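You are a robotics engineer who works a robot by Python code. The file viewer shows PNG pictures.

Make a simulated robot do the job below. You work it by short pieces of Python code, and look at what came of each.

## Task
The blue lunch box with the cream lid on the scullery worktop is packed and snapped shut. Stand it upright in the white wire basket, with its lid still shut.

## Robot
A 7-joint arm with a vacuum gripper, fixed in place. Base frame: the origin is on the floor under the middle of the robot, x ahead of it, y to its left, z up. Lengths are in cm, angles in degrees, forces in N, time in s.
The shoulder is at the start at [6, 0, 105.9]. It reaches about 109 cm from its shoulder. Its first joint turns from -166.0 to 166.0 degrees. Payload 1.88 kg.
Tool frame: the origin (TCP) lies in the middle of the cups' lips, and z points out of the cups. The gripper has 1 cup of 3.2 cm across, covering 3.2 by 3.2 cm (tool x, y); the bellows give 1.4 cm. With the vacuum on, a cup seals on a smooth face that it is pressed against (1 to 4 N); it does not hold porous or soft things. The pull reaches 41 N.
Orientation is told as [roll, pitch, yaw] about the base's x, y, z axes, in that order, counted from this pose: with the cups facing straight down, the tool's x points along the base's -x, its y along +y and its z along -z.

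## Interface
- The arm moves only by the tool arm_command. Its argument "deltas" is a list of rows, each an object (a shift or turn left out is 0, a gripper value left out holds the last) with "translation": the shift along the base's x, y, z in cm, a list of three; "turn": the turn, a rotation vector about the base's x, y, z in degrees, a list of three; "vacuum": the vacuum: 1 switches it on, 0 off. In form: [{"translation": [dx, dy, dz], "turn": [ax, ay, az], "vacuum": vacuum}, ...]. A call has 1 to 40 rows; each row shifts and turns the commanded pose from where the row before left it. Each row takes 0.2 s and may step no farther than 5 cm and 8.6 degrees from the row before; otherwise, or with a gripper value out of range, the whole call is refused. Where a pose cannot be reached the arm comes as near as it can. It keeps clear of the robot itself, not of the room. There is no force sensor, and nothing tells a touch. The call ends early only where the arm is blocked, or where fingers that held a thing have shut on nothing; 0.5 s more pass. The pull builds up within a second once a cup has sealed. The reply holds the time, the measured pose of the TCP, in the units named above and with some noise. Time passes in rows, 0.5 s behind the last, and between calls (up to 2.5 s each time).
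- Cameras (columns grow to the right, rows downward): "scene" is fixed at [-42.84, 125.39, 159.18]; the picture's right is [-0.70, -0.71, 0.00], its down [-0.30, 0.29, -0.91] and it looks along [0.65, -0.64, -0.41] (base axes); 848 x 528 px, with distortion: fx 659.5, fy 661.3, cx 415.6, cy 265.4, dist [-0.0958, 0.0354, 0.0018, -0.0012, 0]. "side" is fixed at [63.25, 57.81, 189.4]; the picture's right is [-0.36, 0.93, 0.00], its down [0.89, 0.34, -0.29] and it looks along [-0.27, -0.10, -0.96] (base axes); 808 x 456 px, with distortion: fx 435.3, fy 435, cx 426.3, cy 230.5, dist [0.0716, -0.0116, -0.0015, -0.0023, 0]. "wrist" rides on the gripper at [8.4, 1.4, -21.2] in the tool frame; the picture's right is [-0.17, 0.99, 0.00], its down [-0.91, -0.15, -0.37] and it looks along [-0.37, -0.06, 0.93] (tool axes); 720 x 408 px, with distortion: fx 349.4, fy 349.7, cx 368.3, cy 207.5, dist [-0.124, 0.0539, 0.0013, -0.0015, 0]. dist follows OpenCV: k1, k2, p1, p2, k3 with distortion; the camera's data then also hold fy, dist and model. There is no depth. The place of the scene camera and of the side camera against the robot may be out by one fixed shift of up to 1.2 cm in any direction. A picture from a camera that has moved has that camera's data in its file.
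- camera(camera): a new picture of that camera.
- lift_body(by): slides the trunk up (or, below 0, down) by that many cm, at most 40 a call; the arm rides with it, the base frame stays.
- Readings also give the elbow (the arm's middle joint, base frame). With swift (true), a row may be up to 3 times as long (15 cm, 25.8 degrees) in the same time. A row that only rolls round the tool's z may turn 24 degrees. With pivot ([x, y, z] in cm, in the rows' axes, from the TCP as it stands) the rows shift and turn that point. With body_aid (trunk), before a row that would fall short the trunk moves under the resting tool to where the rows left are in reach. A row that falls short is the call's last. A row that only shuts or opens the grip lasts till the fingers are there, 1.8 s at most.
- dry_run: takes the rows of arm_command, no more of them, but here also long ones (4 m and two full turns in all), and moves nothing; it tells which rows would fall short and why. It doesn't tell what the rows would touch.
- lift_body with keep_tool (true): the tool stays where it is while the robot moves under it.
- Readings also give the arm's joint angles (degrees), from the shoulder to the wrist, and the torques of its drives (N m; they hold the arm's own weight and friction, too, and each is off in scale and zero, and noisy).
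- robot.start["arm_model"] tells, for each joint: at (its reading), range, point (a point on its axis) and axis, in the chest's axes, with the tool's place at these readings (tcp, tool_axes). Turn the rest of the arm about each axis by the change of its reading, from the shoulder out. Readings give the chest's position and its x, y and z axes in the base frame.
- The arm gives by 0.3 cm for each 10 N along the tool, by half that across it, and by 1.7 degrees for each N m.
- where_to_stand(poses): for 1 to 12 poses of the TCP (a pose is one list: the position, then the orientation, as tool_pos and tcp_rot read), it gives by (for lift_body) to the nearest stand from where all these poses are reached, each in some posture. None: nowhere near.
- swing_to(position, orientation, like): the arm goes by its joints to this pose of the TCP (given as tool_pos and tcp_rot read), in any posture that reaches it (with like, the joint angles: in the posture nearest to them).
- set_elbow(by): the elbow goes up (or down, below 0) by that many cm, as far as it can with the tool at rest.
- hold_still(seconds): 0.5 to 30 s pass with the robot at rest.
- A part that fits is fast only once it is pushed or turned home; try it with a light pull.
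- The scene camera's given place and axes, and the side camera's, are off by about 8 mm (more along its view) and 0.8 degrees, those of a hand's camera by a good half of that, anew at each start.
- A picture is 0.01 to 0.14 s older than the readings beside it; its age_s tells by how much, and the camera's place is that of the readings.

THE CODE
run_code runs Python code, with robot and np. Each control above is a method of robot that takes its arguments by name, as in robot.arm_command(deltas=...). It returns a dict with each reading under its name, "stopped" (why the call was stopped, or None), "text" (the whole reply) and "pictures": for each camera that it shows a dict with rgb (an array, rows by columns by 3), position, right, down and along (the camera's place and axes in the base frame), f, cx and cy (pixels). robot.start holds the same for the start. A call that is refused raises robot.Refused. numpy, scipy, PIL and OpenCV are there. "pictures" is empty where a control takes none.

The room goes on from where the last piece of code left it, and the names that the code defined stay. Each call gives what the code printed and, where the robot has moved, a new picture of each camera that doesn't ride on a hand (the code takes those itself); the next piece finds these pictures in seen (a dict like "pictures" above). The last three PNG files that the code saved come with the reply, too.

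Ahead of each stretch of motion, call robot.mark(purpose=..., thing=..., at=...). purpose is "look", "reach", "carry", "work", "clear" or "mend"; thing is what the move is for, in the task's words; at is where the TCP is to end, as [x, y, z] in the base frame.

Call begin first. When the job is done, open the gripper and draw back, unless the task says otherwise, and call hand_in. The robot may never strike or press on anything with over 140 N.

Request:
begin()

```text
The code runs in /workdir/runs/start0.
t: 0.0
tool_pos: [29.73, 25.35, 126.76]
tcp_rot: [0.0, 0.0, 0.0]
joint angles: [-46.8, -8.4, -0.1, 86.6, -45.3, 127.4, 1.5]
joint torques: [-0.3, -7.35, -9.46, -9.06, 0.01, -0.01, 0.02]
elbow: [4.62, -1.55, 145.46]
trunk travel left (down, up): [-50.2, 8.8]
chest position: [0.13, 0.03, 105.85]
chest axes: [[1.0, 0.0004, 0.0001], [-0.0004, 1.0, -0.0006], [-0.0001, 0.0006, 1.0]]
at 0 s; pictures: scene, side
```

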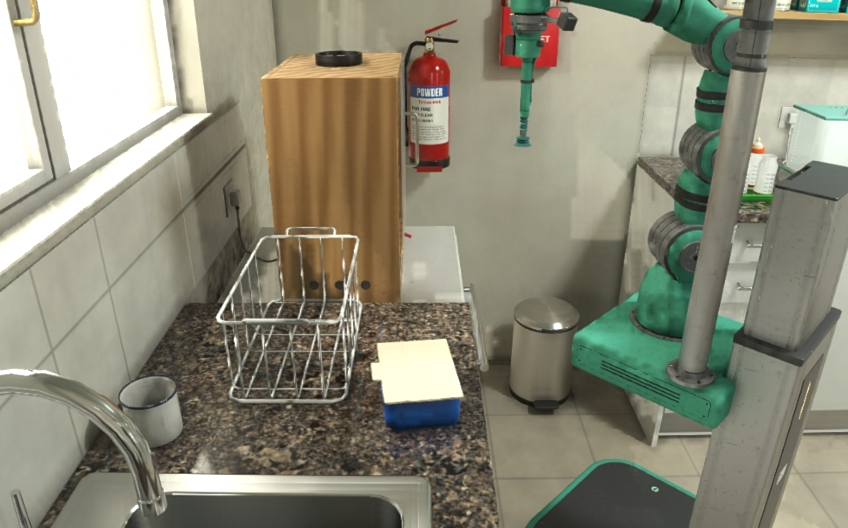

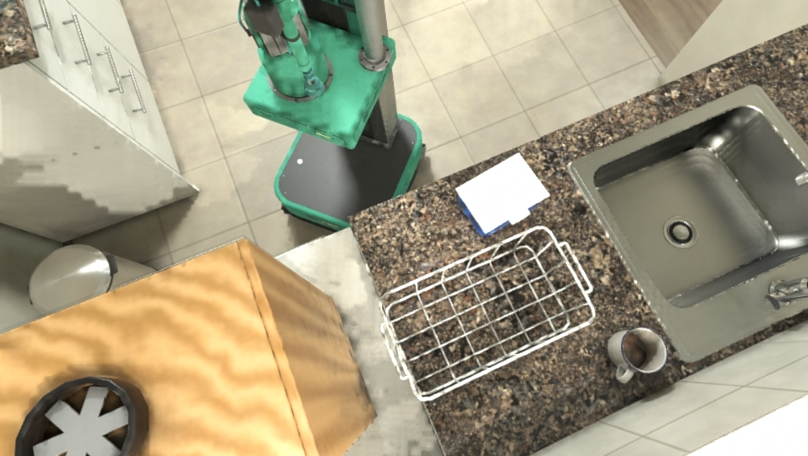

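```python
import numpy as np, cv2
from PIL import Image
s=robot.start
for k,v in s.items():
    if k!='pictures': print(k, v)
for k,p in s['pictures'].items():
    print(k,{a:b for a,b in p.items() if a!='rgb'})
def crop(p,box,sc,name):
    im=Image.fromarray(p['rgb'].astype(np.uint8)).crop(box)
    im=im.resize((im.width*sc,im.height*sc),Image.BICUBIC); im.save(name)
P=s['pictures']
crop(P['scene'],(340,310,500,450),7,'a.png')
crop(P['side'],(430,130,580,260),7,'b.png')
w=robot.camera(camera='wrist')
print(w['text'])
pw=w['pictures']['wrist']
print({a:b for a,b in pw.items() if a!='rgb'})
Image.fromarray(pw['rgb']).save('c.png')
```

```text
stopped None
text t: 0.0
tool_pos: [29.73, 25.35, 126.76]
tcp_rot: [0.0, 0.0, 0.0]
joint angles: [-46.8, -8.4, -0.1, 86.6, -45.3, 127.4, 1.5]
joint torques: [-0.3, -7.35, -9.46, -9.06, 0.01, -0.01, 0.02]
elbow: [4.62, -1.55, 145.46]
trunk travel left (down, up): [-50.2, 8.8]
chest position: [0.13, 0.03, 105.85]
chest axes: [[1.0, 0.0004, 0.0001], [-0.0004, 1.0, -0.0006], [-0.0001, 0.0006, 1.0]]
t 0.0
tool_pos [29.73, 25.35, 126.76]
tcp_rot [0.0, 0.0, 0.0]
joint angles [-46.8, -8.4, -0.1, 86.6, -45.3, 127.4, 1.5]
joint torques [-0.3, -7.35, -9.46, -9.06, 0.01, -0.01, 0.02]
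elbow [4.62, -1.55, 145.46]
trunk travel left (down, up) [-50.2, 8.8]
chest position [0.13, 0.03, 105.85]
chest axes [[1.0, 0.0004, 0.0001], [-0.0004, 1.0, -0.0006], [-0.0001, 0.0006, 1.0]]
arm_model {'at': [-46.81, -8.36, -0.13, 86.59, -45.32, 127.43, 1.47], 'range': [[-164.0, 164.0], [-84.0, 118.0], [-26.0, 95.0], [2.0, 147.0], [-164.0, 164.0], [-164.0, 164.0], [-172.0, 172.0]], 'point': [[6.01, -0.06, -17.24], [6.01, -0.07, 0.06], [4.04, -2.18, 19.67], [4.72, -1.48, 39.87], [12.36, 6.65, 46.26], [29.78, 25.2, 51.63], [29.78, 25.22, 44.63]], 'axis': [[-0.0001, 0.0006, -1.0], [-0.729, 0.6845, 0.0005], [-0.729, 0.6845, 0.0005], [-0.729, 0.6845, 0.0005], [0.6698, 0.7132, 0.2066], [-0.0221, 0.8665, -0.4988], [-0.0002, 0.0016, -1.0]], 'slides': [False, False, False, False, False, False, False], 'tcp': [29.77, 25.25, 21.03], 'tool_axes': [[-1.0, 0.0003, 0.0002], [0.0003, 1.0, 0.0016], [-0.0002, 0.0016, -1.0]]}
scene {'position': array([-42.84, 125.39, 159.18]), 'right': array([-0.7018, -0.7124,  0.    ]), 'down': array([-0.2954,  0.2911, -0.9099]), 'along': array([ 0.6482, -0.6386, -0.4147]), 'f': 659.5, 'cx': 415.6, 'cy': 265.4, 'fy': 661.3, 'dist': array([-0.0958,  0.0354,  0.0018, -0.0012,  0.    ]), 'model': 'radial', 'age_s': 0.032}
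wrist {'position': array([ 21.19,  26.71, 147.95]), 'right': array([1.655e-01, 9.862e-01, 3.000e-04]), 'down': array([ 0.9149, -0.1537,  0.3734]), 'along': array([ 0.3682, -0.0615, -0.9277]), 'f': 349.4, 'cx': 368.3, 'cy': 207.5, 'fy': 349.7, 'dist': array([-0.124 ,  0.0539,  0.0013, -0.0015,  0.    ]), 'model': 'radial', 'age_s': 0.039}
side {'position': array([ 63.25,  57.81, 189.4 ]), 'right': array([-0.3574,  0.934 ,  0.    ]), 'down': array([ 0.8928,  0.3416, -0.2935]), 'along': array([-0.2741, -0.1049, -0.956 ]), 'f': 435.3, 'cx': 426.3, 'cy': 230.5, 'fy': 435.0, 'dist': array([ 0.0716, -0.0116, -0.0015, -0.0023,  0.    ]), 'model': 'radial', 'age_s': 0.088}
taken
{'position': array([ 21.19,  26.71, 147.95]), 'right': array([1.655e-01, 9.862e-01, 3.000e-04]), 'down': array([ 0.9149, -0.1537,  0.3734]), 'along': array([ 0.3682, -0.0615, -0.9277]), 'f': 349.4, 'cx': 368.3, 'cy': 207.5, 'fy': 349.7, 'dist': array([-0.124 ,  0.0539,  0.0013, -0.0015,  0.    ]), 'model': 'radial', 'age_s': 0.039}
at 0 s; pictures: a.png, b.png, c.png
```

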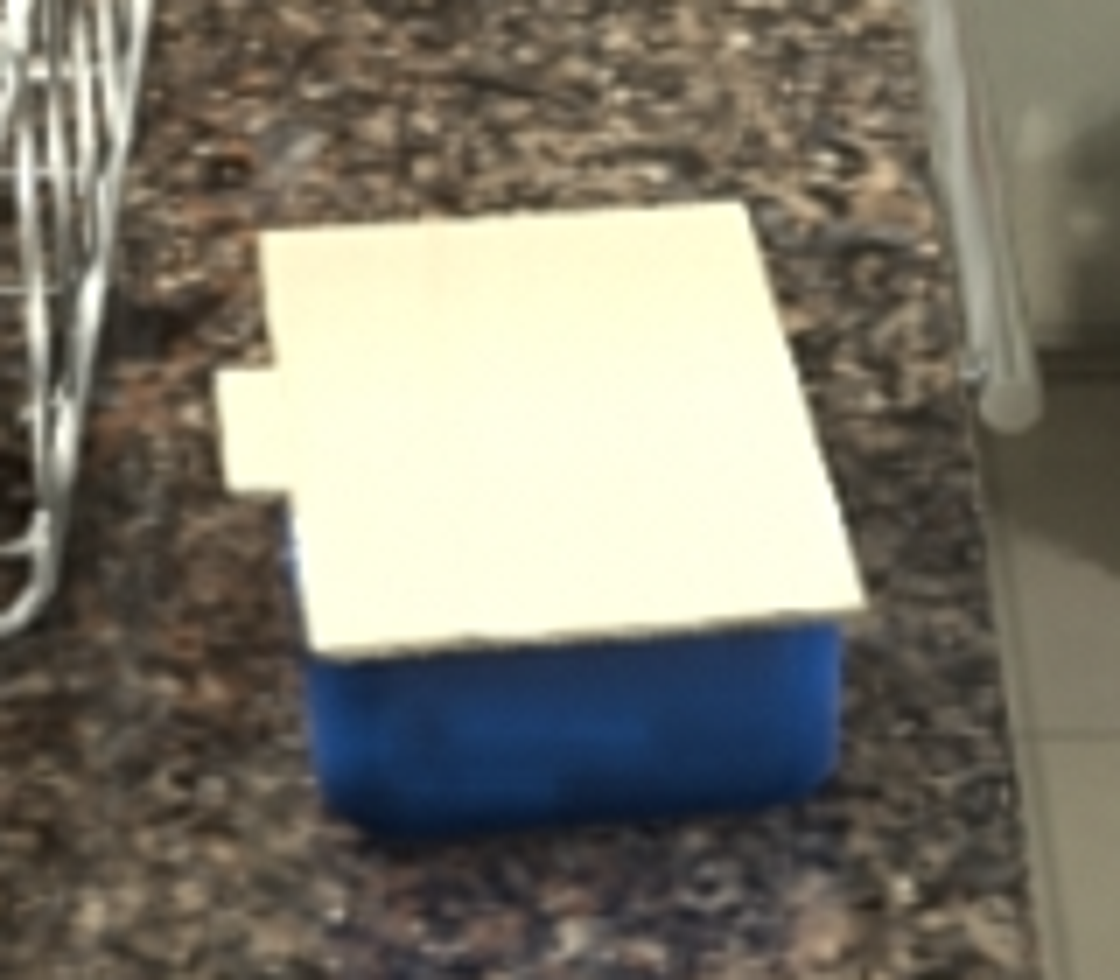

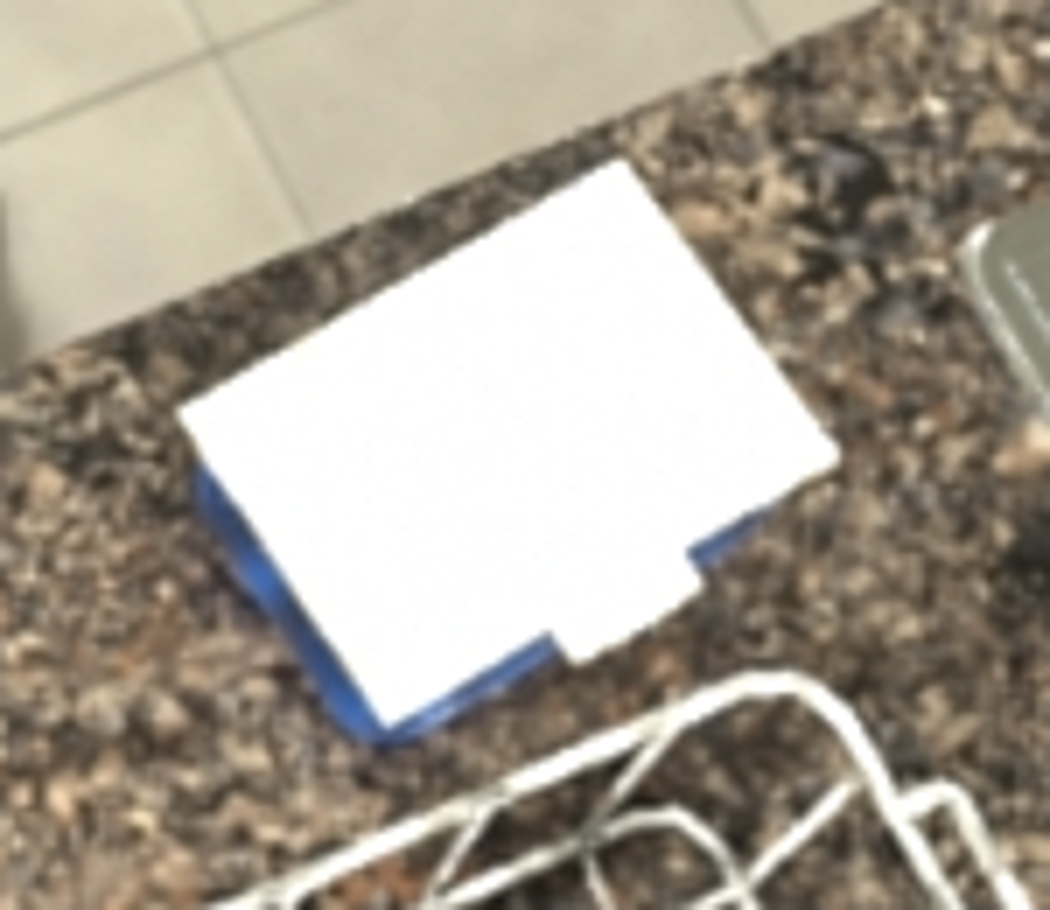

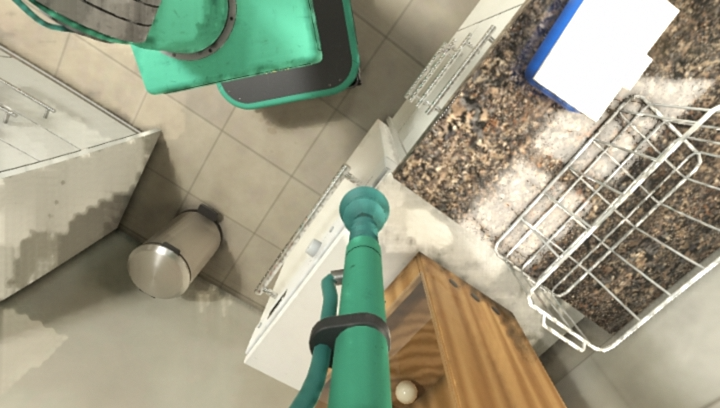

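```python
def K(p): return np.array([[p['f'],0,p['cx']],[0,p['fy'],p['cy']],[0,0,1.]])
def Rm(p): return np.array([p['right'],p['down'],p['along']])
def ray(p,uv):
    n=cv2.undistortPointsIter(np.array([[uv]],float),K(p),np.array(p['dist'],float),None,None,(3,100,1e-9))[0,0]
    d=Rm(p).T@np.array([n[0],n[1],1]); return np.array(p['position'],float),d/np.linalg.norm(d)
def proj(p,X):
    X=np.atleast_2d(np.array(X,float)); c=(X-p['position'])@Rm(p).T
    return cv2.projectPoints(c,np.zeros(3),np.zeros(3),K(p),np.array(p['dist'],float))[0][:,0]
def tri(obs):
    A=np.zeros((3,3));b=np.zeros(3);rs=[ray(p,uv) for p,uv in obs]
    for o,d in rs:
        M=np.eye(3)-np.outer(d,d);A+=M;b+=M@o
    X=np.linalg.solve(A,b)
    return X,[round(float(np.linalg.norm(np.cross(X-o,d))),2) for o,d in rs]
def onz(p,uv,z):
    o,d=ray(p,uv); return o+d*(z-o[2])/d[2]
np.set_printoptions(precision=2,suppress=True)
sc,sd=P['scene'],P['side']
def un(o,s,uv): return (o[0]+uv[0]/s-.5,o[1]+uv[1]/s-.5)
A=[(260,233),(744,202),(866,604),(312,652)]
B=[(388,730),(178,410),(622,157),(841,457)]
Wc=[(596,121),(533,79),None,(679,11)]
for a,b,c in zip(A,B,Wc):
    o=[(sc,un((340,310),7,a)),(sd,un((430,130),7,b))]
    print(tri(o))
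    if c: print('   ',tri(o+[(pw,c)]), tri([o[0],(pw,c)]), tri([o[1],(pw,c)]))
crop(sc,(200,210,380,420),5,'a.png')
crop(sd,(365,210,610,415),5,'b.png')
crop(pw,(480,0,720,360),4,'c.png')
```

```text
(array([33.34, 60.02, 98.57]), [0.02, 0.02])
    (array([33.31, 59.62, 97.98]), [0.49, 0.45, 0.69]) (array([33.48, 59.29, 97.89]), [0.52, 0.52]) (array([33.05, 59.85, 96.84]), [0.34, 0.34])
(array([25.65, 50.32, 98.69]), [0.03, 0.03])
    (array([25.75, 49.84, 98.21]), [0.34, 0.52, 0.6]) (array([26.04, 49.47, 98.02]), [0.33, 0.33]) (array([25.5 , 49.89, 97.44]), [0.47, 0.47])
(array([12.04, 60.9 , 98.6 ]), [0.04, 0.04])
(array([19.56, 70.62, 98.39]), [0.05, 0.05])
    (array([19.75, 70.21, 97.8 ]), [0.32, 0.62, 0.67]) (array([20.13, 69.83, 97.51]), [0.3, 0.3]) (array([19.45, 70.45, 97.07]), [0.57, 0.57])
at 0 s; pictures: a.png, b.png, c.png
```

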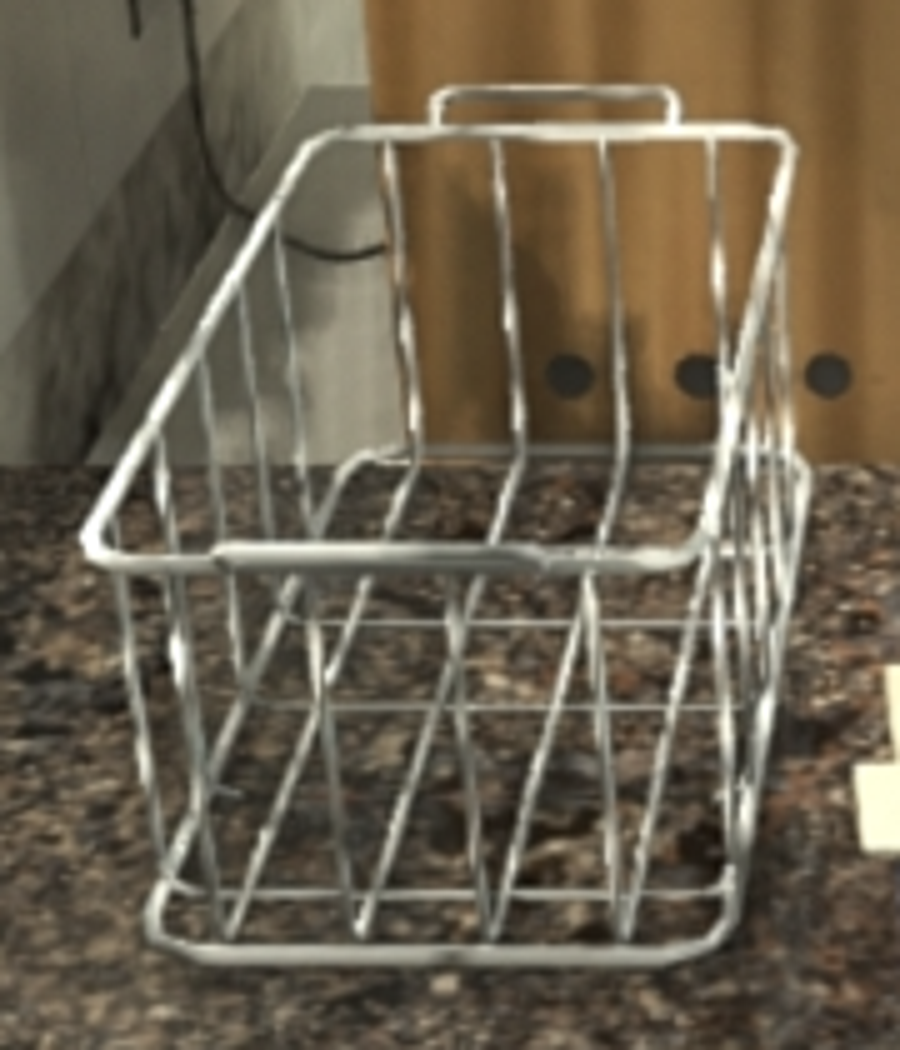

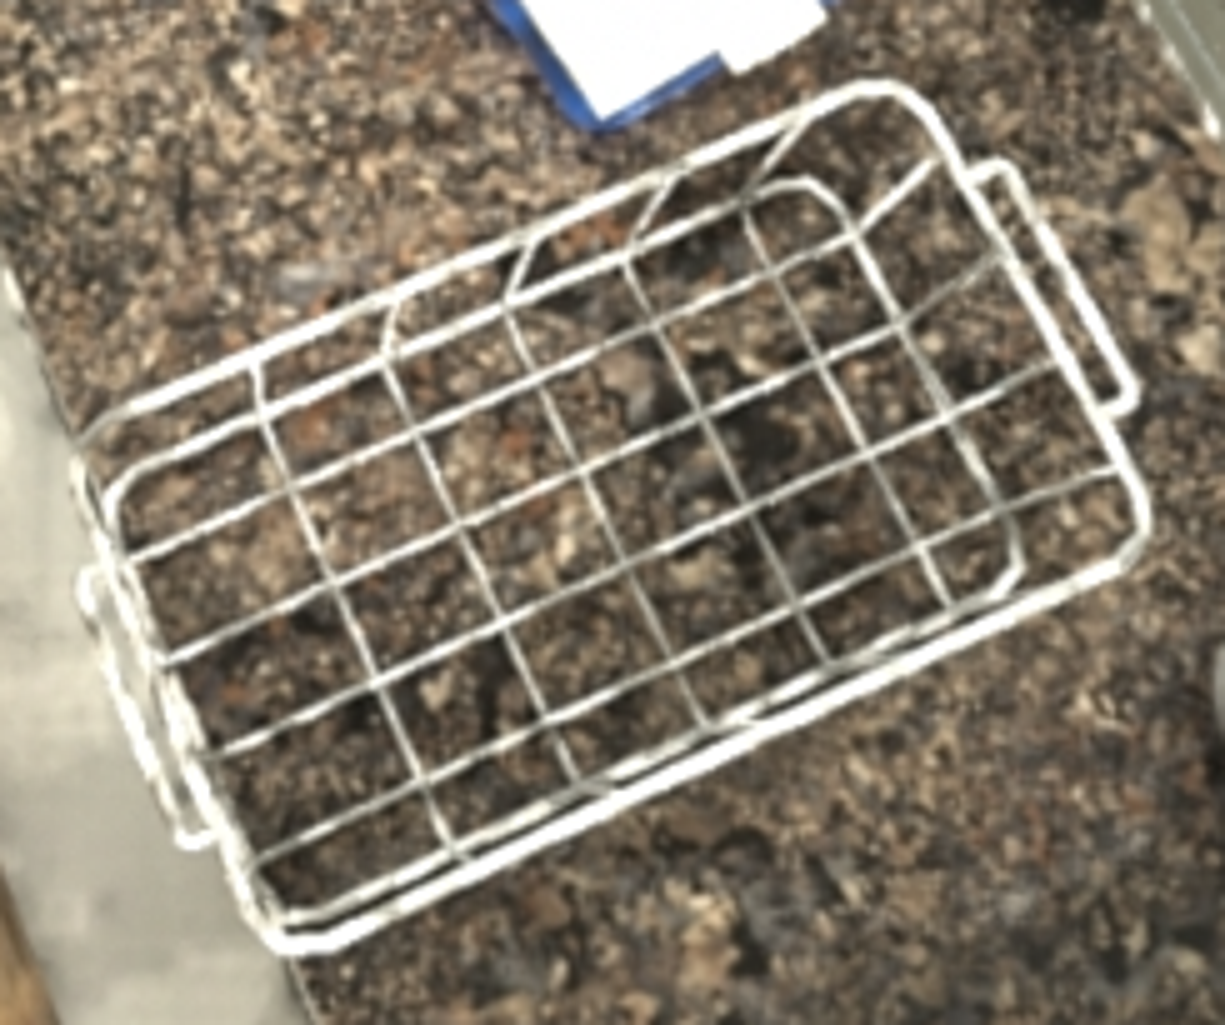

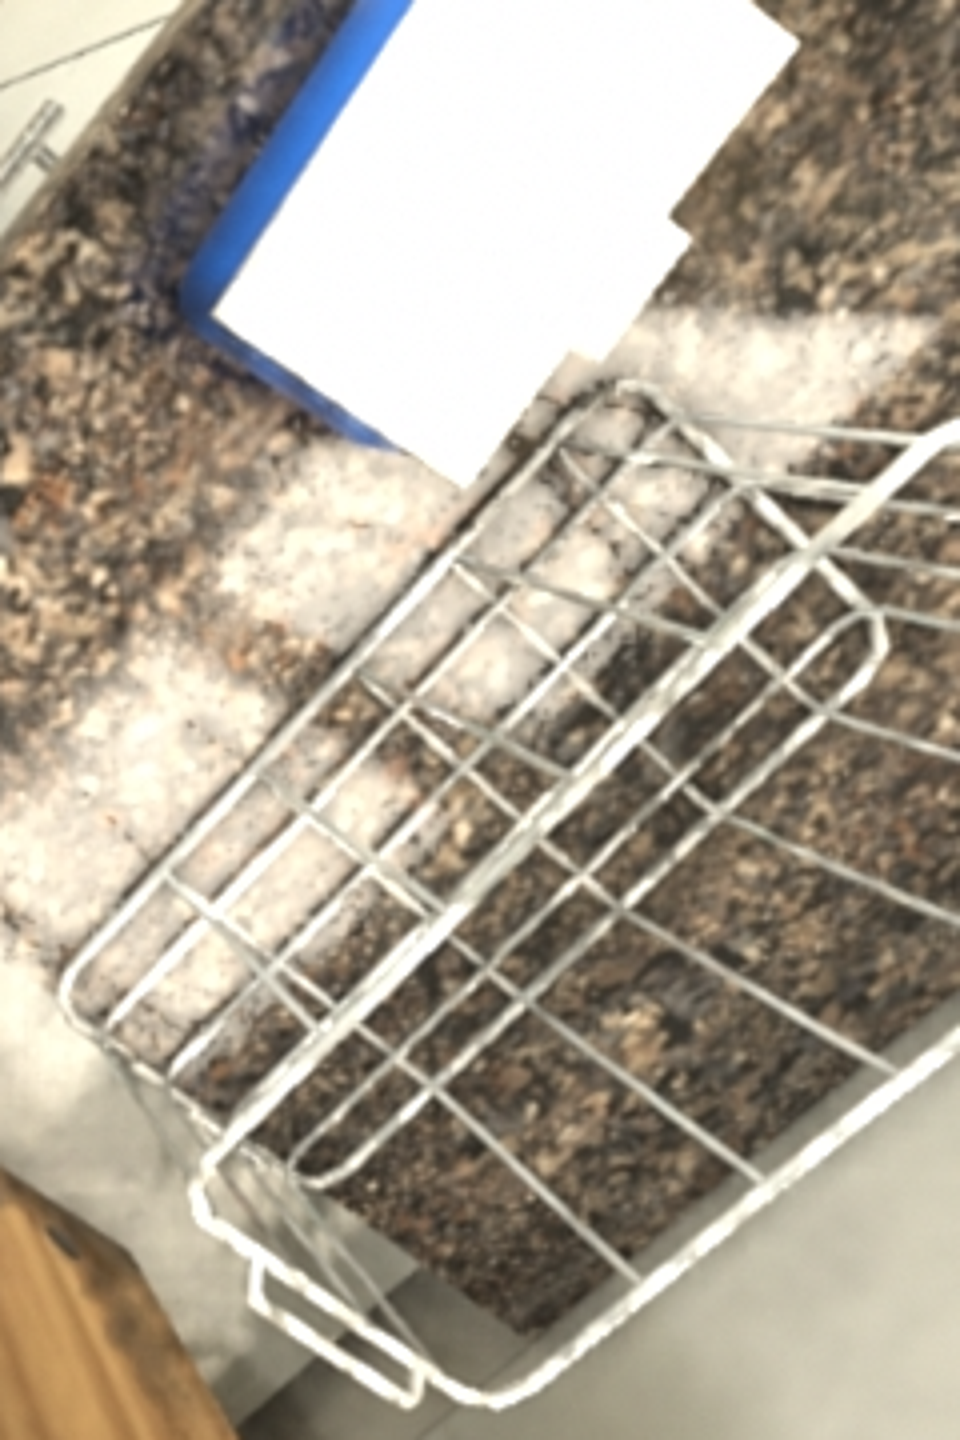

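```python
S=lambda uv:(sc,un((200,210),5,uv)); D=lambda uv:(sd,un((365,210),5,uv)); W=lambda uv:(pw,un((480,0),4,uv))
print('floor near end')
for a,b in [((627,938),(857,235)),((493,938),(902,322)),((360,935),(950,415)),((230,936),(1003,510))]:
    print(tri([S(a),D(b)]))
print('floor far end')
for a,b in [((415,455),(255,865)),((520,455),(210,757)),((622,455),(165,662))]:
    print(tri([S(a),D(b)]))
print('far handle')
print(tri([S((438,95)),D((185,843))]),tri([S((438,95)),D((185,843)),W((412,1403))]))
print(tri([S((673,93)),D((85,580))]),tri([S((673,93)),D((85,580)),W((255,1303))]))
print('rim near end')
for a,b in [((588,562),(945,150)),((450,562),(1003,255)),((308,562),(1063,362)),((170,562),(1125,468))]:
    print(tri([S(a),D(b)]))
print('floor side/wrist')
for a,b in [((260,412),(165,873)),((385,360),(260,775)),((508,308),(358,675)),((628,255),(455,562)),((745,205),(558,447))]:
    print(tri([D(a),W(b)]))
print('rim side/wrist')
for a,b in [((255,360),(335,1037)),((398,297),(447,920)),((535,235),(575,780)),((675,172),(708,648)),((808,113),(820,550))]:
    print(tri([D(a),W(b)]))
```

```text
floor near end
(array([32.63, 72.49, 93.59]), [0.1, 0.1])
(array([35.78, 75.58, 93.53]), [0.0, 0.0])
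(array([39.03, 78.71, 93.54]), [0.02, 0.02])
(array([42.14, 81.91, 93.47]), [0.04, 0.04])
floor far end
(array([67.36, 57.1 , 93.25]), [0.14, 0.14])
(array([64.11, 53.81, 93.27]), [0.18, 0.18])
(array([61.2 , 50.55, 93.17]), [0.16, 0.16])
far handle
(array([ 66.87,  54.7 , 109.4 ]), [0.12, 0.12]) (array([ 67.06,  54.21, 108.46]), [0.85, 0.41, 0.91])
(array([ 59.87,  47.93, 109.55]), [0.0, 0.0]) (array([ 60.05,  47.33, 108.72]), [0.7, 0.54, 0.84])
rim near end
(array([ 32.84,  72.6 , 107.95]), [0.06, 0.06])
(array([ 36.02,  75.74, 107.9 ]), [0.01, 0.01])
(array([ 39.2 ,  78.95, 107.88]), [0.01, 0.01])
(array([ 42.25,  82.11, 107.89]), [0.04, 0.04])
floor side/wrist
(array([49.74, 49.95, 91.84]), [0.33, 0.33])
(array([45.62, 54.31, 91.92]), [0.43, 0.43])
(array([41.53, 58.63, 92.13]), [0.55, 0.55])
(array([37.23, 62.94, 91.88]), [0.59, 0.59])
(array([33.04, 67.26, 91.72]), [0.58, 0.58])
rim side/wrist
(array([ 49.91,  50.25, 106.31]), [0.23, 0.23])
(array([ 45.8 ,  54.34, 106.24]), [0.49, 0.49])
(array([ 41.43,  58.61, 105.98]), [0.38, 0.38])
(array([ 37.25,  62.82, 106.11]), [0.58, 0.58])
(array([ 33.89,  66.44, 106.54]), [1.38, 1.38])
at 0 s; pictures: none, as the robot has not moved
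```

```python
print('cabinet corner',tri([(sc,(400,77)),(sd,(245,238))]))
print('cup in fixed cams',proj(sc,s['tool_pos']),proj(sd,s['tool_pos']),proj(pw,s['tool_pos']))
r=robot.dry_run(deltas=[{'translation':[-7,34.8,-20]},{'translation':[0,0,-9.5]},{'translation':[0,0,21]},{'translation':[27.3,4.2,0],'turn':[0,0,-7]},{'translation':[0,0,-20]},{'translation':[0,0,22]}])
print(r['text'])
crop(sc,(480,0,600,170),6,'a.png')
crop(sd,(260,0,360,120),8,'b.png')
crop(pw,(310,160,420,270),8,'c.png')
```

```text
cabinet corner (array([ 57.07,  31.94, 138.65]), [0.43, 0.43])
cup in fixed cams [[522.74 154.18]] [[314.53  92.76]] [[369.3  209.18]]
would fall short: row 4, 5, 6 (row 4: the arm is stretched; short by 20.2 cm and 6.0 degrees; no clear posture reaches the last pose from here; with body_aid the robot looks for a place from which the rows are in reach)
at 0 s; pictures: scene, side, a.png, b.png, c.png
```

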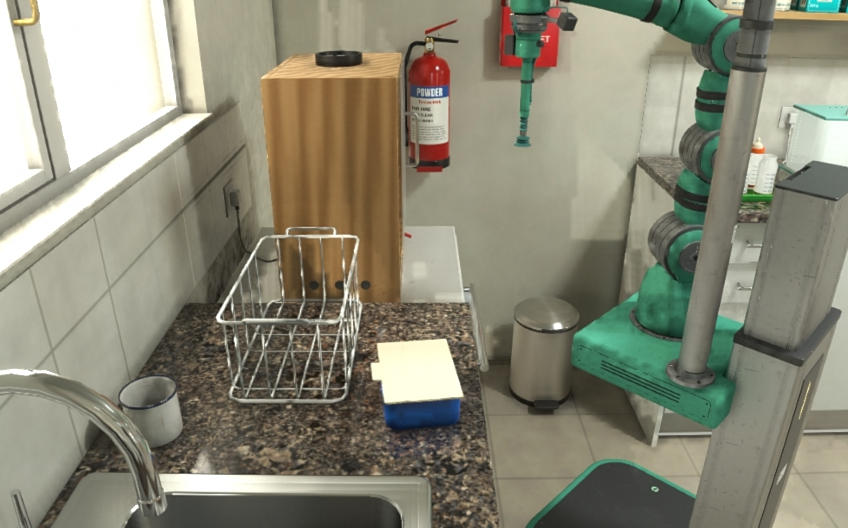

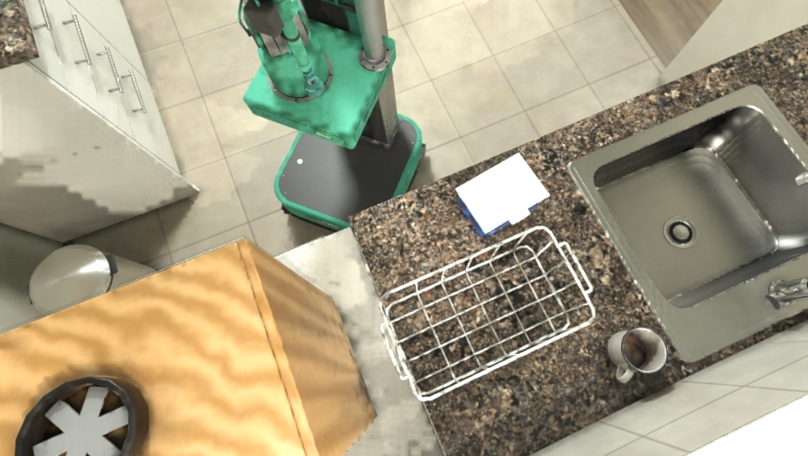

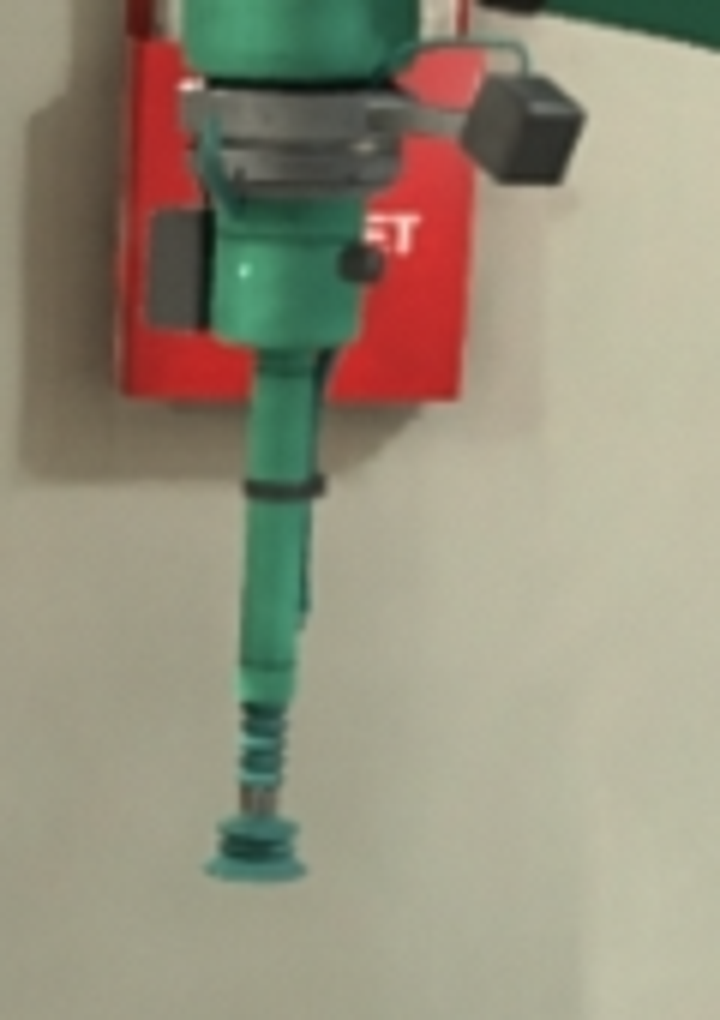

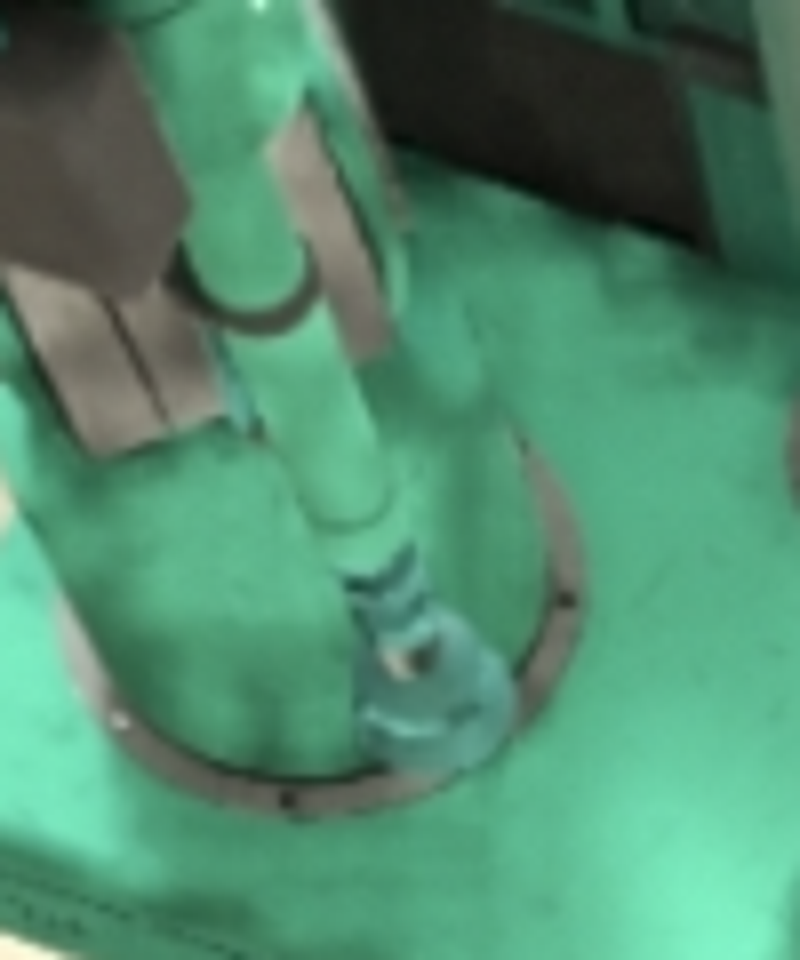

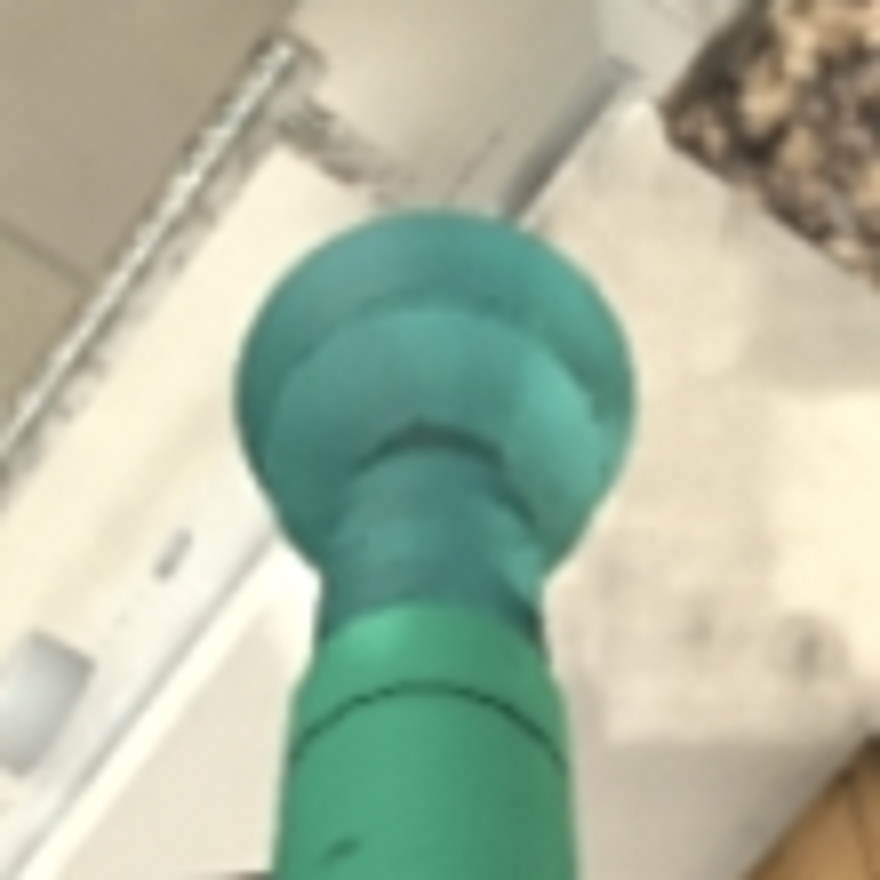

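```python
from scipy.spatial.transform import Rotation as Rot
from scipy.optimize import least_squares
def tool_R(rpy): return Rot.from_euler('xyz',rpy,degrees=True).as_matrix()@np.diag([-1,1,-1])
def adj(p,x,local=False):
    q=dict(p); R=Rm(p); R2=Rot.from_rotvec(np.radians(x[3:6])).as_matrix()@R
    q['right'],q['down'],q['along']=R2; q['position']=np.array(p['position'])+R.T@x[:3]; return q
sc['n']=0; sd['n']=1; pw['n']=2
pts={}
for i,(a,b,c) in enumerate(zip(A,B,[(468,488),(212,315),None,(800,42)])):
    pts['lid%d'%i]=[(sc,un((340,310),7,a)),(sd,un((430,130),7,b))]+([W(c)] if c else [])
for i,(a,b,c) in enumerate([((627,938),(857,235),(672,422)),((493,938),(902,322),(742,487)),((360,935),(950,415),None),((230,936),(1003,510),(868,610))]): pts['fl_n%d'%i]=[S(a),D(b)]+([W(c)] if c else [])
for i,(a,b,c) in enumerate([((415,455),(255,865),(293,1165)),((520,455),(210,757),None),((622,455),(165,662),(170,1080))]): pts['fl_f%d'%i]=[S(a),D(b)]+([W(c)] if c else [])
pts['h0']=[S((438,95)),D((185,843)),W((412,1403))]; pts['h1']=[S((673,93)),D((85,580)),W((255,1303))]
for i,(a,b) in enumerate([((588,562),(945,150)),((450,562),(1003,255)),((308,562),(1063,362)),((170,562),(1125,468))]): pts['rim_n%d'%i]=[S(a),D(b)]
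for i,(a,b) in enumerate([((260,412),(165,873)),((385,360),(260,775)),((508,308),(358,675)),((628,255),(455,562)),((745,205),(558,447))]): pts['fl_s%d'%i]=[D(a),W(b)]
for i,(a,b) in enumerate([((255,360),(335,1037)),((398,297),(447,920)),((535,235),(575,780)),((675,172),(708,648))]): pts['rim_s%d'%i]=[D(a),W(b)]
for i,(a,b) in enumerate([((452,848),(435,1087)),((582,790),(527,1002)),((708,728),(622,910)),((832,668),(722,815)),((950,610),(828,712))]): pts['fl_o%d'%i]=[D(a),W(b)]
known=[(sc,(522.2,144.5),np.array(s['tool_pos'])),(sd,un((260,0),8,(436,702)),np.array(s['tool_pos'])),(pw,un((310,160),8,(436,396)),np.array(s['tool_pos']))]
def BA():
    names=list(pts); X0=np.array([tri(pts[n])[0] for n in names])
    def res(x):
        c=x[:18].reshape(3,6); X=x[18:].reshape(-1,3); r=[]
        for n,Xi in zip(names,X):
            for p,uv in pts[n]: r+=list((proj(adj(p,c[p['n']]),Xi)[0]-uv)/(0.5 if n.startswith('lid') else 1.0))
        for p,uv,Xi in known: r+=list((proj(adj(p,c[p['n']]),Xi)[0]-uv)/0.7)
        r+=list((c/np.array([[1,1,1,.6,.6,.6]]*2+[[.35,.35,.4,.4,.4,.4]])).ravel())
        for g in ('lid','fl_','rim_'):
            z=np.array([Xi[2] for n,Xi in zip(names,X) if n.startswith(g)]); r+=list((z-z.mean())/0.12)
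        return np.array(r)
    o=least_squares(res,np.r_[np.zeros(18),X0.ravel()],loss='soft_l1')
    return o.x[:18].reshape(3,6),dict(zip(names,o.x[18:].reshape(-1,3))),o
C,X,o=BA(); print(C,np.sqrt(np.mean(o.fun**2)))
for n in X: print(n,X[n])
nn=np.array([.703,.711,0]);uu=np.array([.711,-.703,0])
for nrm,al,z,lean in [(75,-7.5,97.5,0),(75,-7.5,115,0),(75,-7.5,115,8),(75,-7.5,115,12),(76,-8,97.5,0),(76.8,-8,97.5,0)]:
    pos=np.array([6,0,z])+nn*nrm+uu*al
    e=Rot.from_rotvec(np.radians(lean)*uu).as_euler('xyz',degrees=True)
    print(nrm,al,z,lean,pos,tool_R(e)[:,2],robot.where_to_stand(poses=[list(map(float,pos))+list(map(float,e))])['text'])
```

```text
[[-0.17  1.49 -0.06  0.11 -0.1  -0.21]
 [-0.18  0.25  0.88  0.31  0.02 -0.08]
 [ 0.34 -0.02 -0.09  0.08 -0.01  0.27]] 0.43659649915566684
lid0 [33.39 60.1  96.57]
lid1 [25.76 50.17 96.53]
lid2 [12.04 60.93 96.5 ]
lid3 [19.62 70.78 96.43]
fl_n0 [33.02 72.35 91.33]
fl_n1 [36.15 75.66 91.37]
fl_n2 [39.35 78.85 91.38]
fl_n3 [42.51 82.12 91.4 ]
fl_f0 [67.76 57.13 91.32]
fl_f1 [64.57 53.69 91.31]
fl_f2 [61.47 50.6  91.31]
h0 [ 67.35  54.48 107.37]
h1 [ 60.39  47.56 107.56]
rim_n0 [ 33.02  72.69 105.99]
rim_n1 [ 36.21  75.86 105.98]
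rim_n2 [ 39.44  79.09 105.98]
rim_n3 [ 42.52  82.27 105.99]
fl_s0 [50.17 50.24 91.35]
fl_s1 [46.04 54.61 91.36]
fl_s2 [41.97 58.97 91.37]
fl_s3 [37.62 63.18 91.35]
fl_s4 [33.39 67.43 91.33]
rim_s0 [ 50.28  50.6  105.99]
rim_s1 [ 46.18  54.58 105.97]
rim_s2 [ 41.71  58.77 105.92]
rim_s3 [ 37.59  62.91 105.93]
fl_o0 [64.3  64.38 91.34]
fl_o1 [60.18 68.71 91.34]
fl_o2 [55.87 72.94 91.34]
fl_o3 [51.61 77.17 91.35]
fl_o4 [47.29 81.34 91.34]
75 -7.5 97.5 0 [53.39 58.6  97.5 ] [ 0.  0. -1.] by: None
75 -7.5 115 0 [ 53.39  58.6  115.  ] [ 0.  0. -1.] by: None
75 -7.5 115 8 [ 53.39  58.6  115.  ] [ 0.1   0.1  -0.99] by: None
75 -7.5 115 12 [ 53.39  58.6  115.  ] [ 0.15  0.15 -0.98] by: None
76 -8 97.5 0 [53.74 59.66 97.5 ] [ 0.  0. -1.] by: None
76.8 -8 97.5 0 [54.3  60.23 97.5 ] [ 0.  0. -1.] by: None
at 0 s; pictures: scene, side
```

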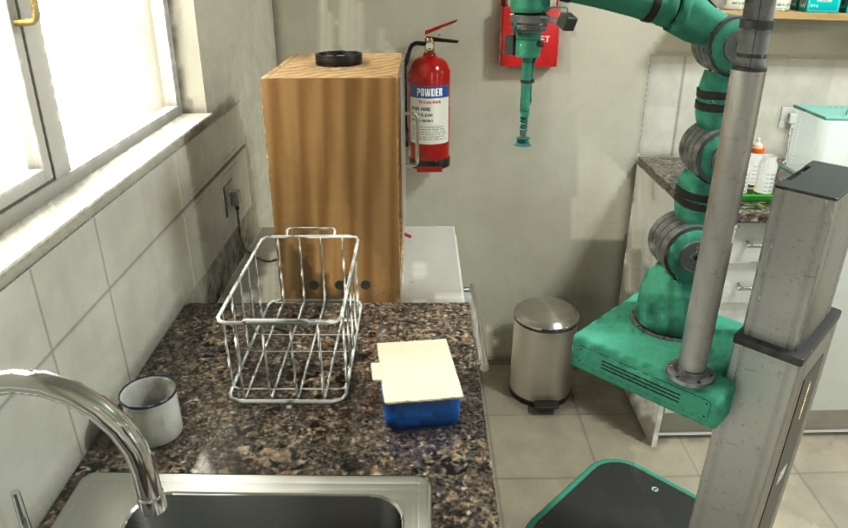

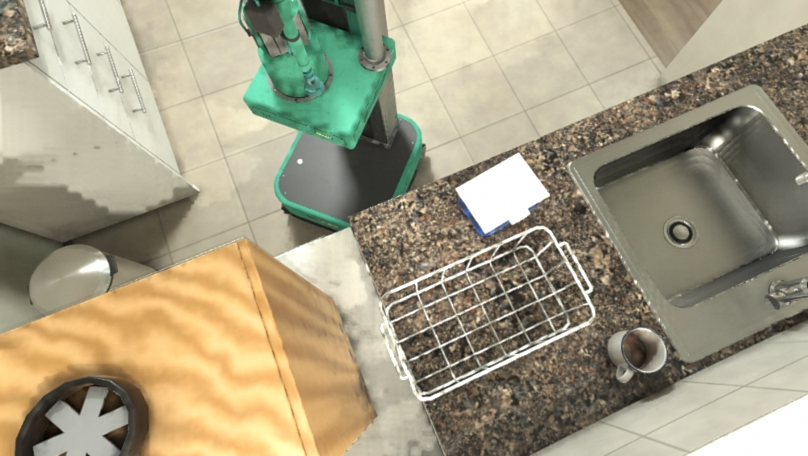

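```python
import time
az=np.radians(51); er=np.array([np.cos(az),np.sin(az),0]); et=np.array([np.sin(az),-np.cos(az),0])
def pose(r,z,lean,yaw=0):
    pos=np.array([6,0,z])+er*r
    e=(Rot.from_rotvec(np.radians(lean)*et)*Rot.from_euler('z',yaw,degrees=True)).as_euler('xyz',degrees=True)
    return list(map(float,pos))+list(map(float,e))
t0=time.time()
for z,lean in [(97,0),(97,10),(97,20),(114,0),(114,10),(114,20)]:
    lo,hi=55,95;best=None
    for i in range(7):
        m=(lo+hi)/2; r=robot.where_to_stand(poses=[pose(m,z,lean)])
        if r.get('by') is None: hi=m
        else: lo=m;best=r['text']
    print(z,lean,lo,best,round(time.time()-t0,1))
p0=np.array(s['tool_pos'])
for r_ in (66,68,70,72,74,75,76):
    print(r_,robot.dry_run(deltas=[{'translation':list(map(float,np.array(pose(r_,97,0)[:3])-p0))}])['text'])
for r_ in (72,74,75,76,77,78):
    print(r_,robot.dry_run(deltas=[{'translation':list(map(float,np.array(pose(r_,97-8.8,0)[:3])-p0))}])['text'])
```

```text
97 0 71.25 by: 0.0 0.5
97 10 76.5625 by: 0.0 1.0
97 20 82.1875 by: 0.0 1.5
114 0 63.75 by: 0.0 2.0
114 10 69.0625 by: 0.0 2.6
114 20 75.0 by: 0.0 3.2
66 every row is in reach
68 every row is in reach
70 every row is in reach
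72 every row is in reach
74 every row is in reach
75 every row is in reach
76 would fall short: row 1 (row 1: the arm is stretched; short by 0.8 cm and 0.0 degrees; the last pose is in reach with the trunk moved by 5.0 cm; with body_aid the robot looks for a place from which the rows are in reach)
72 every row is in reach
74 every row is in reach
75 every row is in reach
76 every row is in reach
77 every row is in reach
78 would fall short: row 1 (row 1: the arm is stretched; short by 0.8 cm and 0.0 degrees; the last pose is in reach with the trunk moved by 5.0 cm; with body_aid the robot looks for a place from which the rows are in reach)
at 0 s; pictures: scene, side
```

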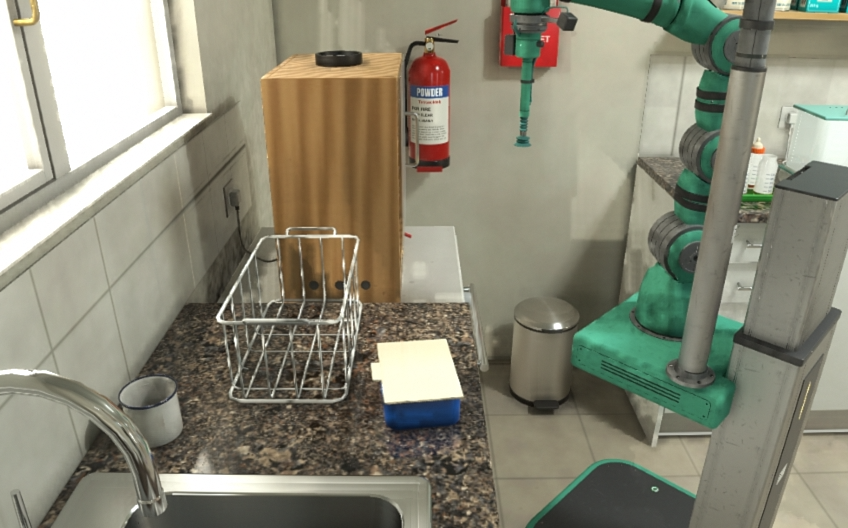

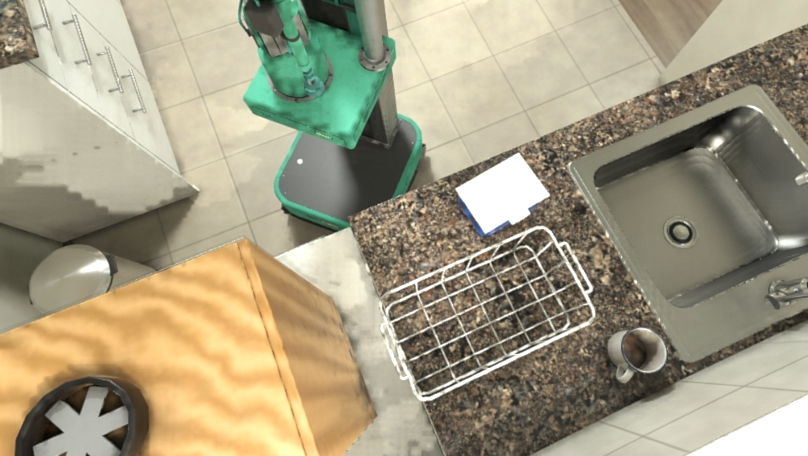

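```python
cmd_p=np.array(s['tool_pos'],float); cmd_R=Rot.identity()
def bez(Pts,t):
    Q=[np.array(p,float) for p in Pts]
    while len(Q)>1: Q=[a*(1-t)+b*t for a,b in zip(Q[:-1],Q[1:])]
    return Q[0]
def ease(n):
    t=np.arange(1,n+1)/n; return 3*t**2-2*t**3
def sample(f,n):
    T=np.linspace(0,1,400); Q=np.array([f(t) for t in T]); L=np.r_[0,np.cumsum(np.linalg.norm(np.diff(Q[:,:3],axis=0),axis=1))]
    return [f(np.interp(e*L[-1],L,T)) for e in ease(n)]
def rows_for(ps,Rs=None,p0=None,R0=None):
    p=cmd_p if p0 is None else p0; R=cmd_R if R0 is None else R0; rows=[]
    for i,q in enumerate(ps):
        Rn=R if Rs is None else Rs[i]
        rows.append({'translation':[float(v) for v in q-p],'turn':[float(v) for v in np.degrees((Rn*R.inv()).as_rotvec())]}); p=q;R=Rn
    return rows,p,R
lidc=np.mean([X['lid%d'%i] for i in range(4)],axis=0); print(lidc)
hov=lidc+[0,0,4.5]
ps=sample(lambda t:bez([cmd_p,[25,48,124],hov+[0,0,14],hov],t),17)
rows,pe,Re=rows_for(ps); print(max(np.linalg.norm(r['translation']) for r in rows))
d=robot.dry_run(deltas=rows)['text']; print(d)
assert 'every row' in d
robot.mark(purpose='reach',thing='blue lunch box',at=[float(v) for v in lidc])
r=robot.arm_command(deltas=rows); cmd_p,cmd_R=pe,Re; print(r['text']); r_hov=r
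pw2=robot.camera(camera='wrist')['pictures']['wrist']; pw2['n']=2
crop(pw2,(0,0,720,408),2,'c.png')
```

```text
[22.7  60.5  96.51]
4.271833315326845
every row is in reach
t: 4.7
tool_pos: [22.74, 60.45, 101.18]
tcp_rot: [0.0, 0.0, 0.0]
joint angles: [-74.5, 26.5, 12.7, 63.7, -27.4, 92.0, 47.1]
joint torques: [-0.42, -21.55, -17.12, -9.84, -0.05, 0.05, 0.0]
elbow: [12.67, 23.45, 136.36]
joints allow a turn about the tool's z of: [120.0, -220.0]
trunk travel left (down, up): [-50.2, 8.8]
chest position: [-0.05, 0.15, 105.84]
chest axes: [[1.0, 0.0, 0.0001], [0.0, 1.0, -0.0015], [-0.0001, 0.0015, 1.0]]
at 5 s; pictures: scene, side, c.png
```

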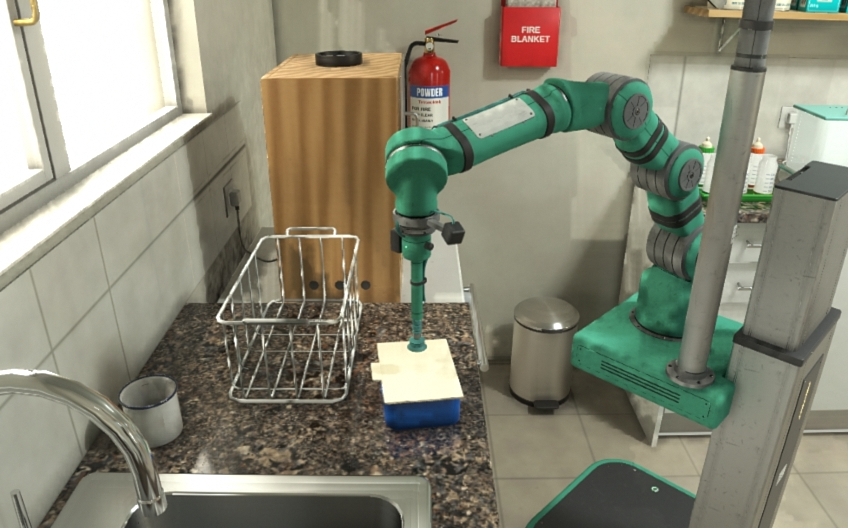

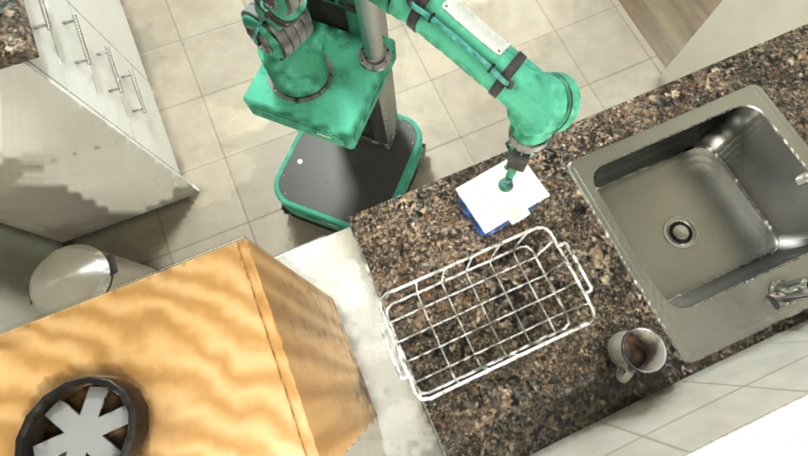

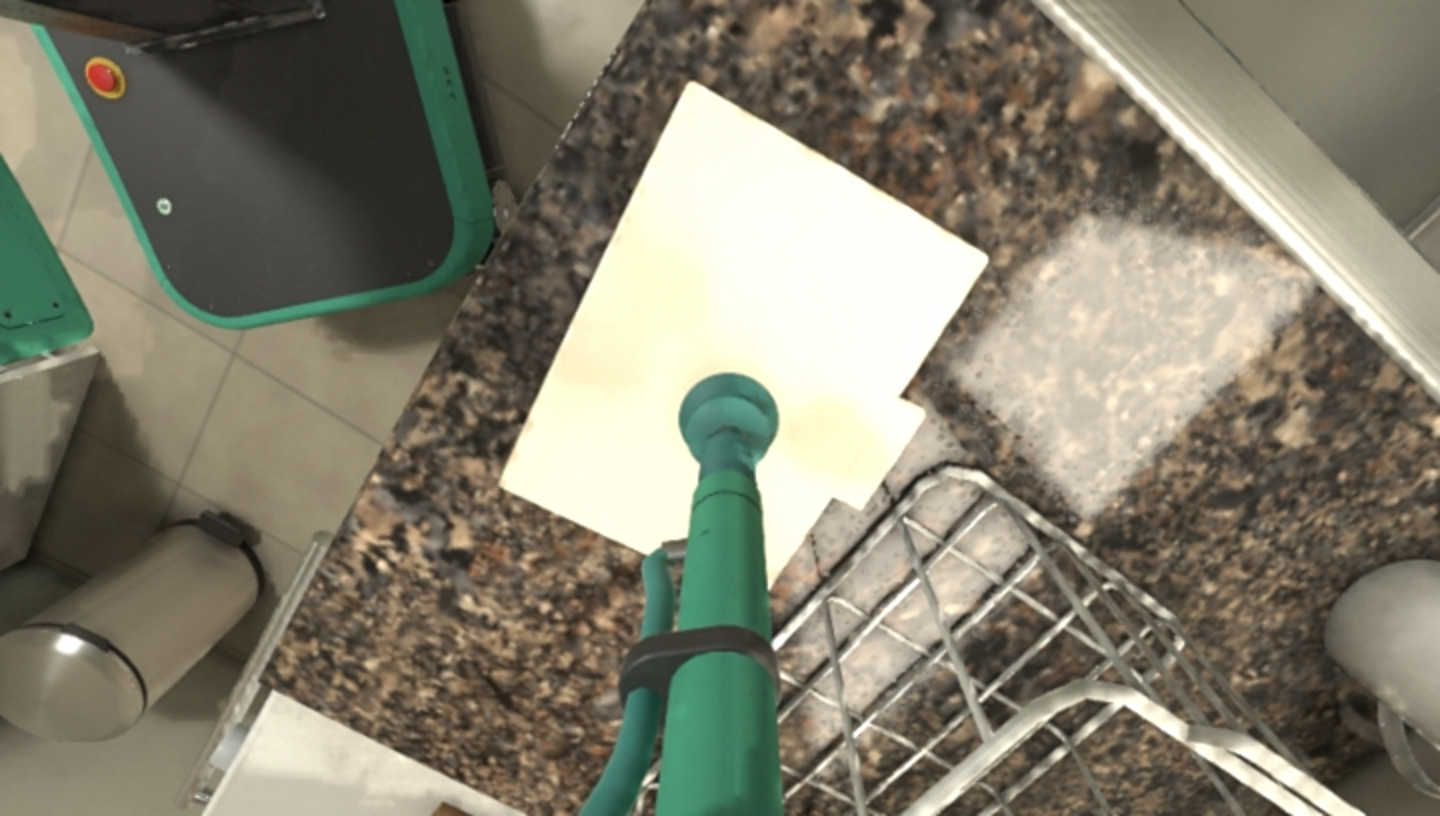

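```python
W2=lambda uv:(pw2,un((0,0),2,uv))
pts['lid1'].append(W2((499,485))); pts['lid2'].append(W2((691,79))); pts['lid3'].append(W2((990,257)))
pts['fl_s4'].append(W2((900,513))); pts['fl_s3'].append(W2((826,597)))
sc2,sd2=seen['scene'],seen['side']; sc2['n']=0; sd2['n']=1
crop(sc2,(370,310,470,440),8,'a.png'); crop(sd2,(470,150,550,230),10,'b.png')
print(proj(adj(sc,C[0]),r_hov['tool_pos']),proj(adj(sd,C[1]),r_hov['tool_pos']))
C,X,o=BA(); print(C,np.sqrt(np.mean(o.fun**2)))
for n in X:
    if n[:3]=='lid' or '_s' in n: print(n,X[n])
print(np.mean([X['lid%d'%i] for i in range(4)],axis=0))
```

```text
[[417.26 343.62]] [[505.68 183.52]]
[[-0.45  1.28  0.1   0.15 -0.18 -0.38]
 [-0.31  0.23  0.78  0.38 -0.01 -0.27]
 [ 0.33 -0.06 -0.01  0.16 -0.05 -0.02]] 0.4689657221416248
lid0 [33.6  60.08 96.67]
lid1 [25.99 50.2  96.65]
lid2 [12.22 60.98 96.61]
lid3 [19.9  70.79 96.54]
fl_s0 [50.33 50.19 91.46]
fl_s1 [46.23 54.57 91.46]
fl_s2 [42.18 58.94 91.47]
fl_s3 [37.83 63.16 91.45]
fl_s4 [33.48 67.47 91.37]
rim_s0 [ 50.42  50.51 106.09]
rim_s1 [ 46.33  54.5  106.07]
rim_s2 [ 41.89  58.7  106.02]
rim_s3 [ 37.8   62.85 106.04]
[22.93 60.51 96.62]
at 5 s; pictures: a.png, b.png
```

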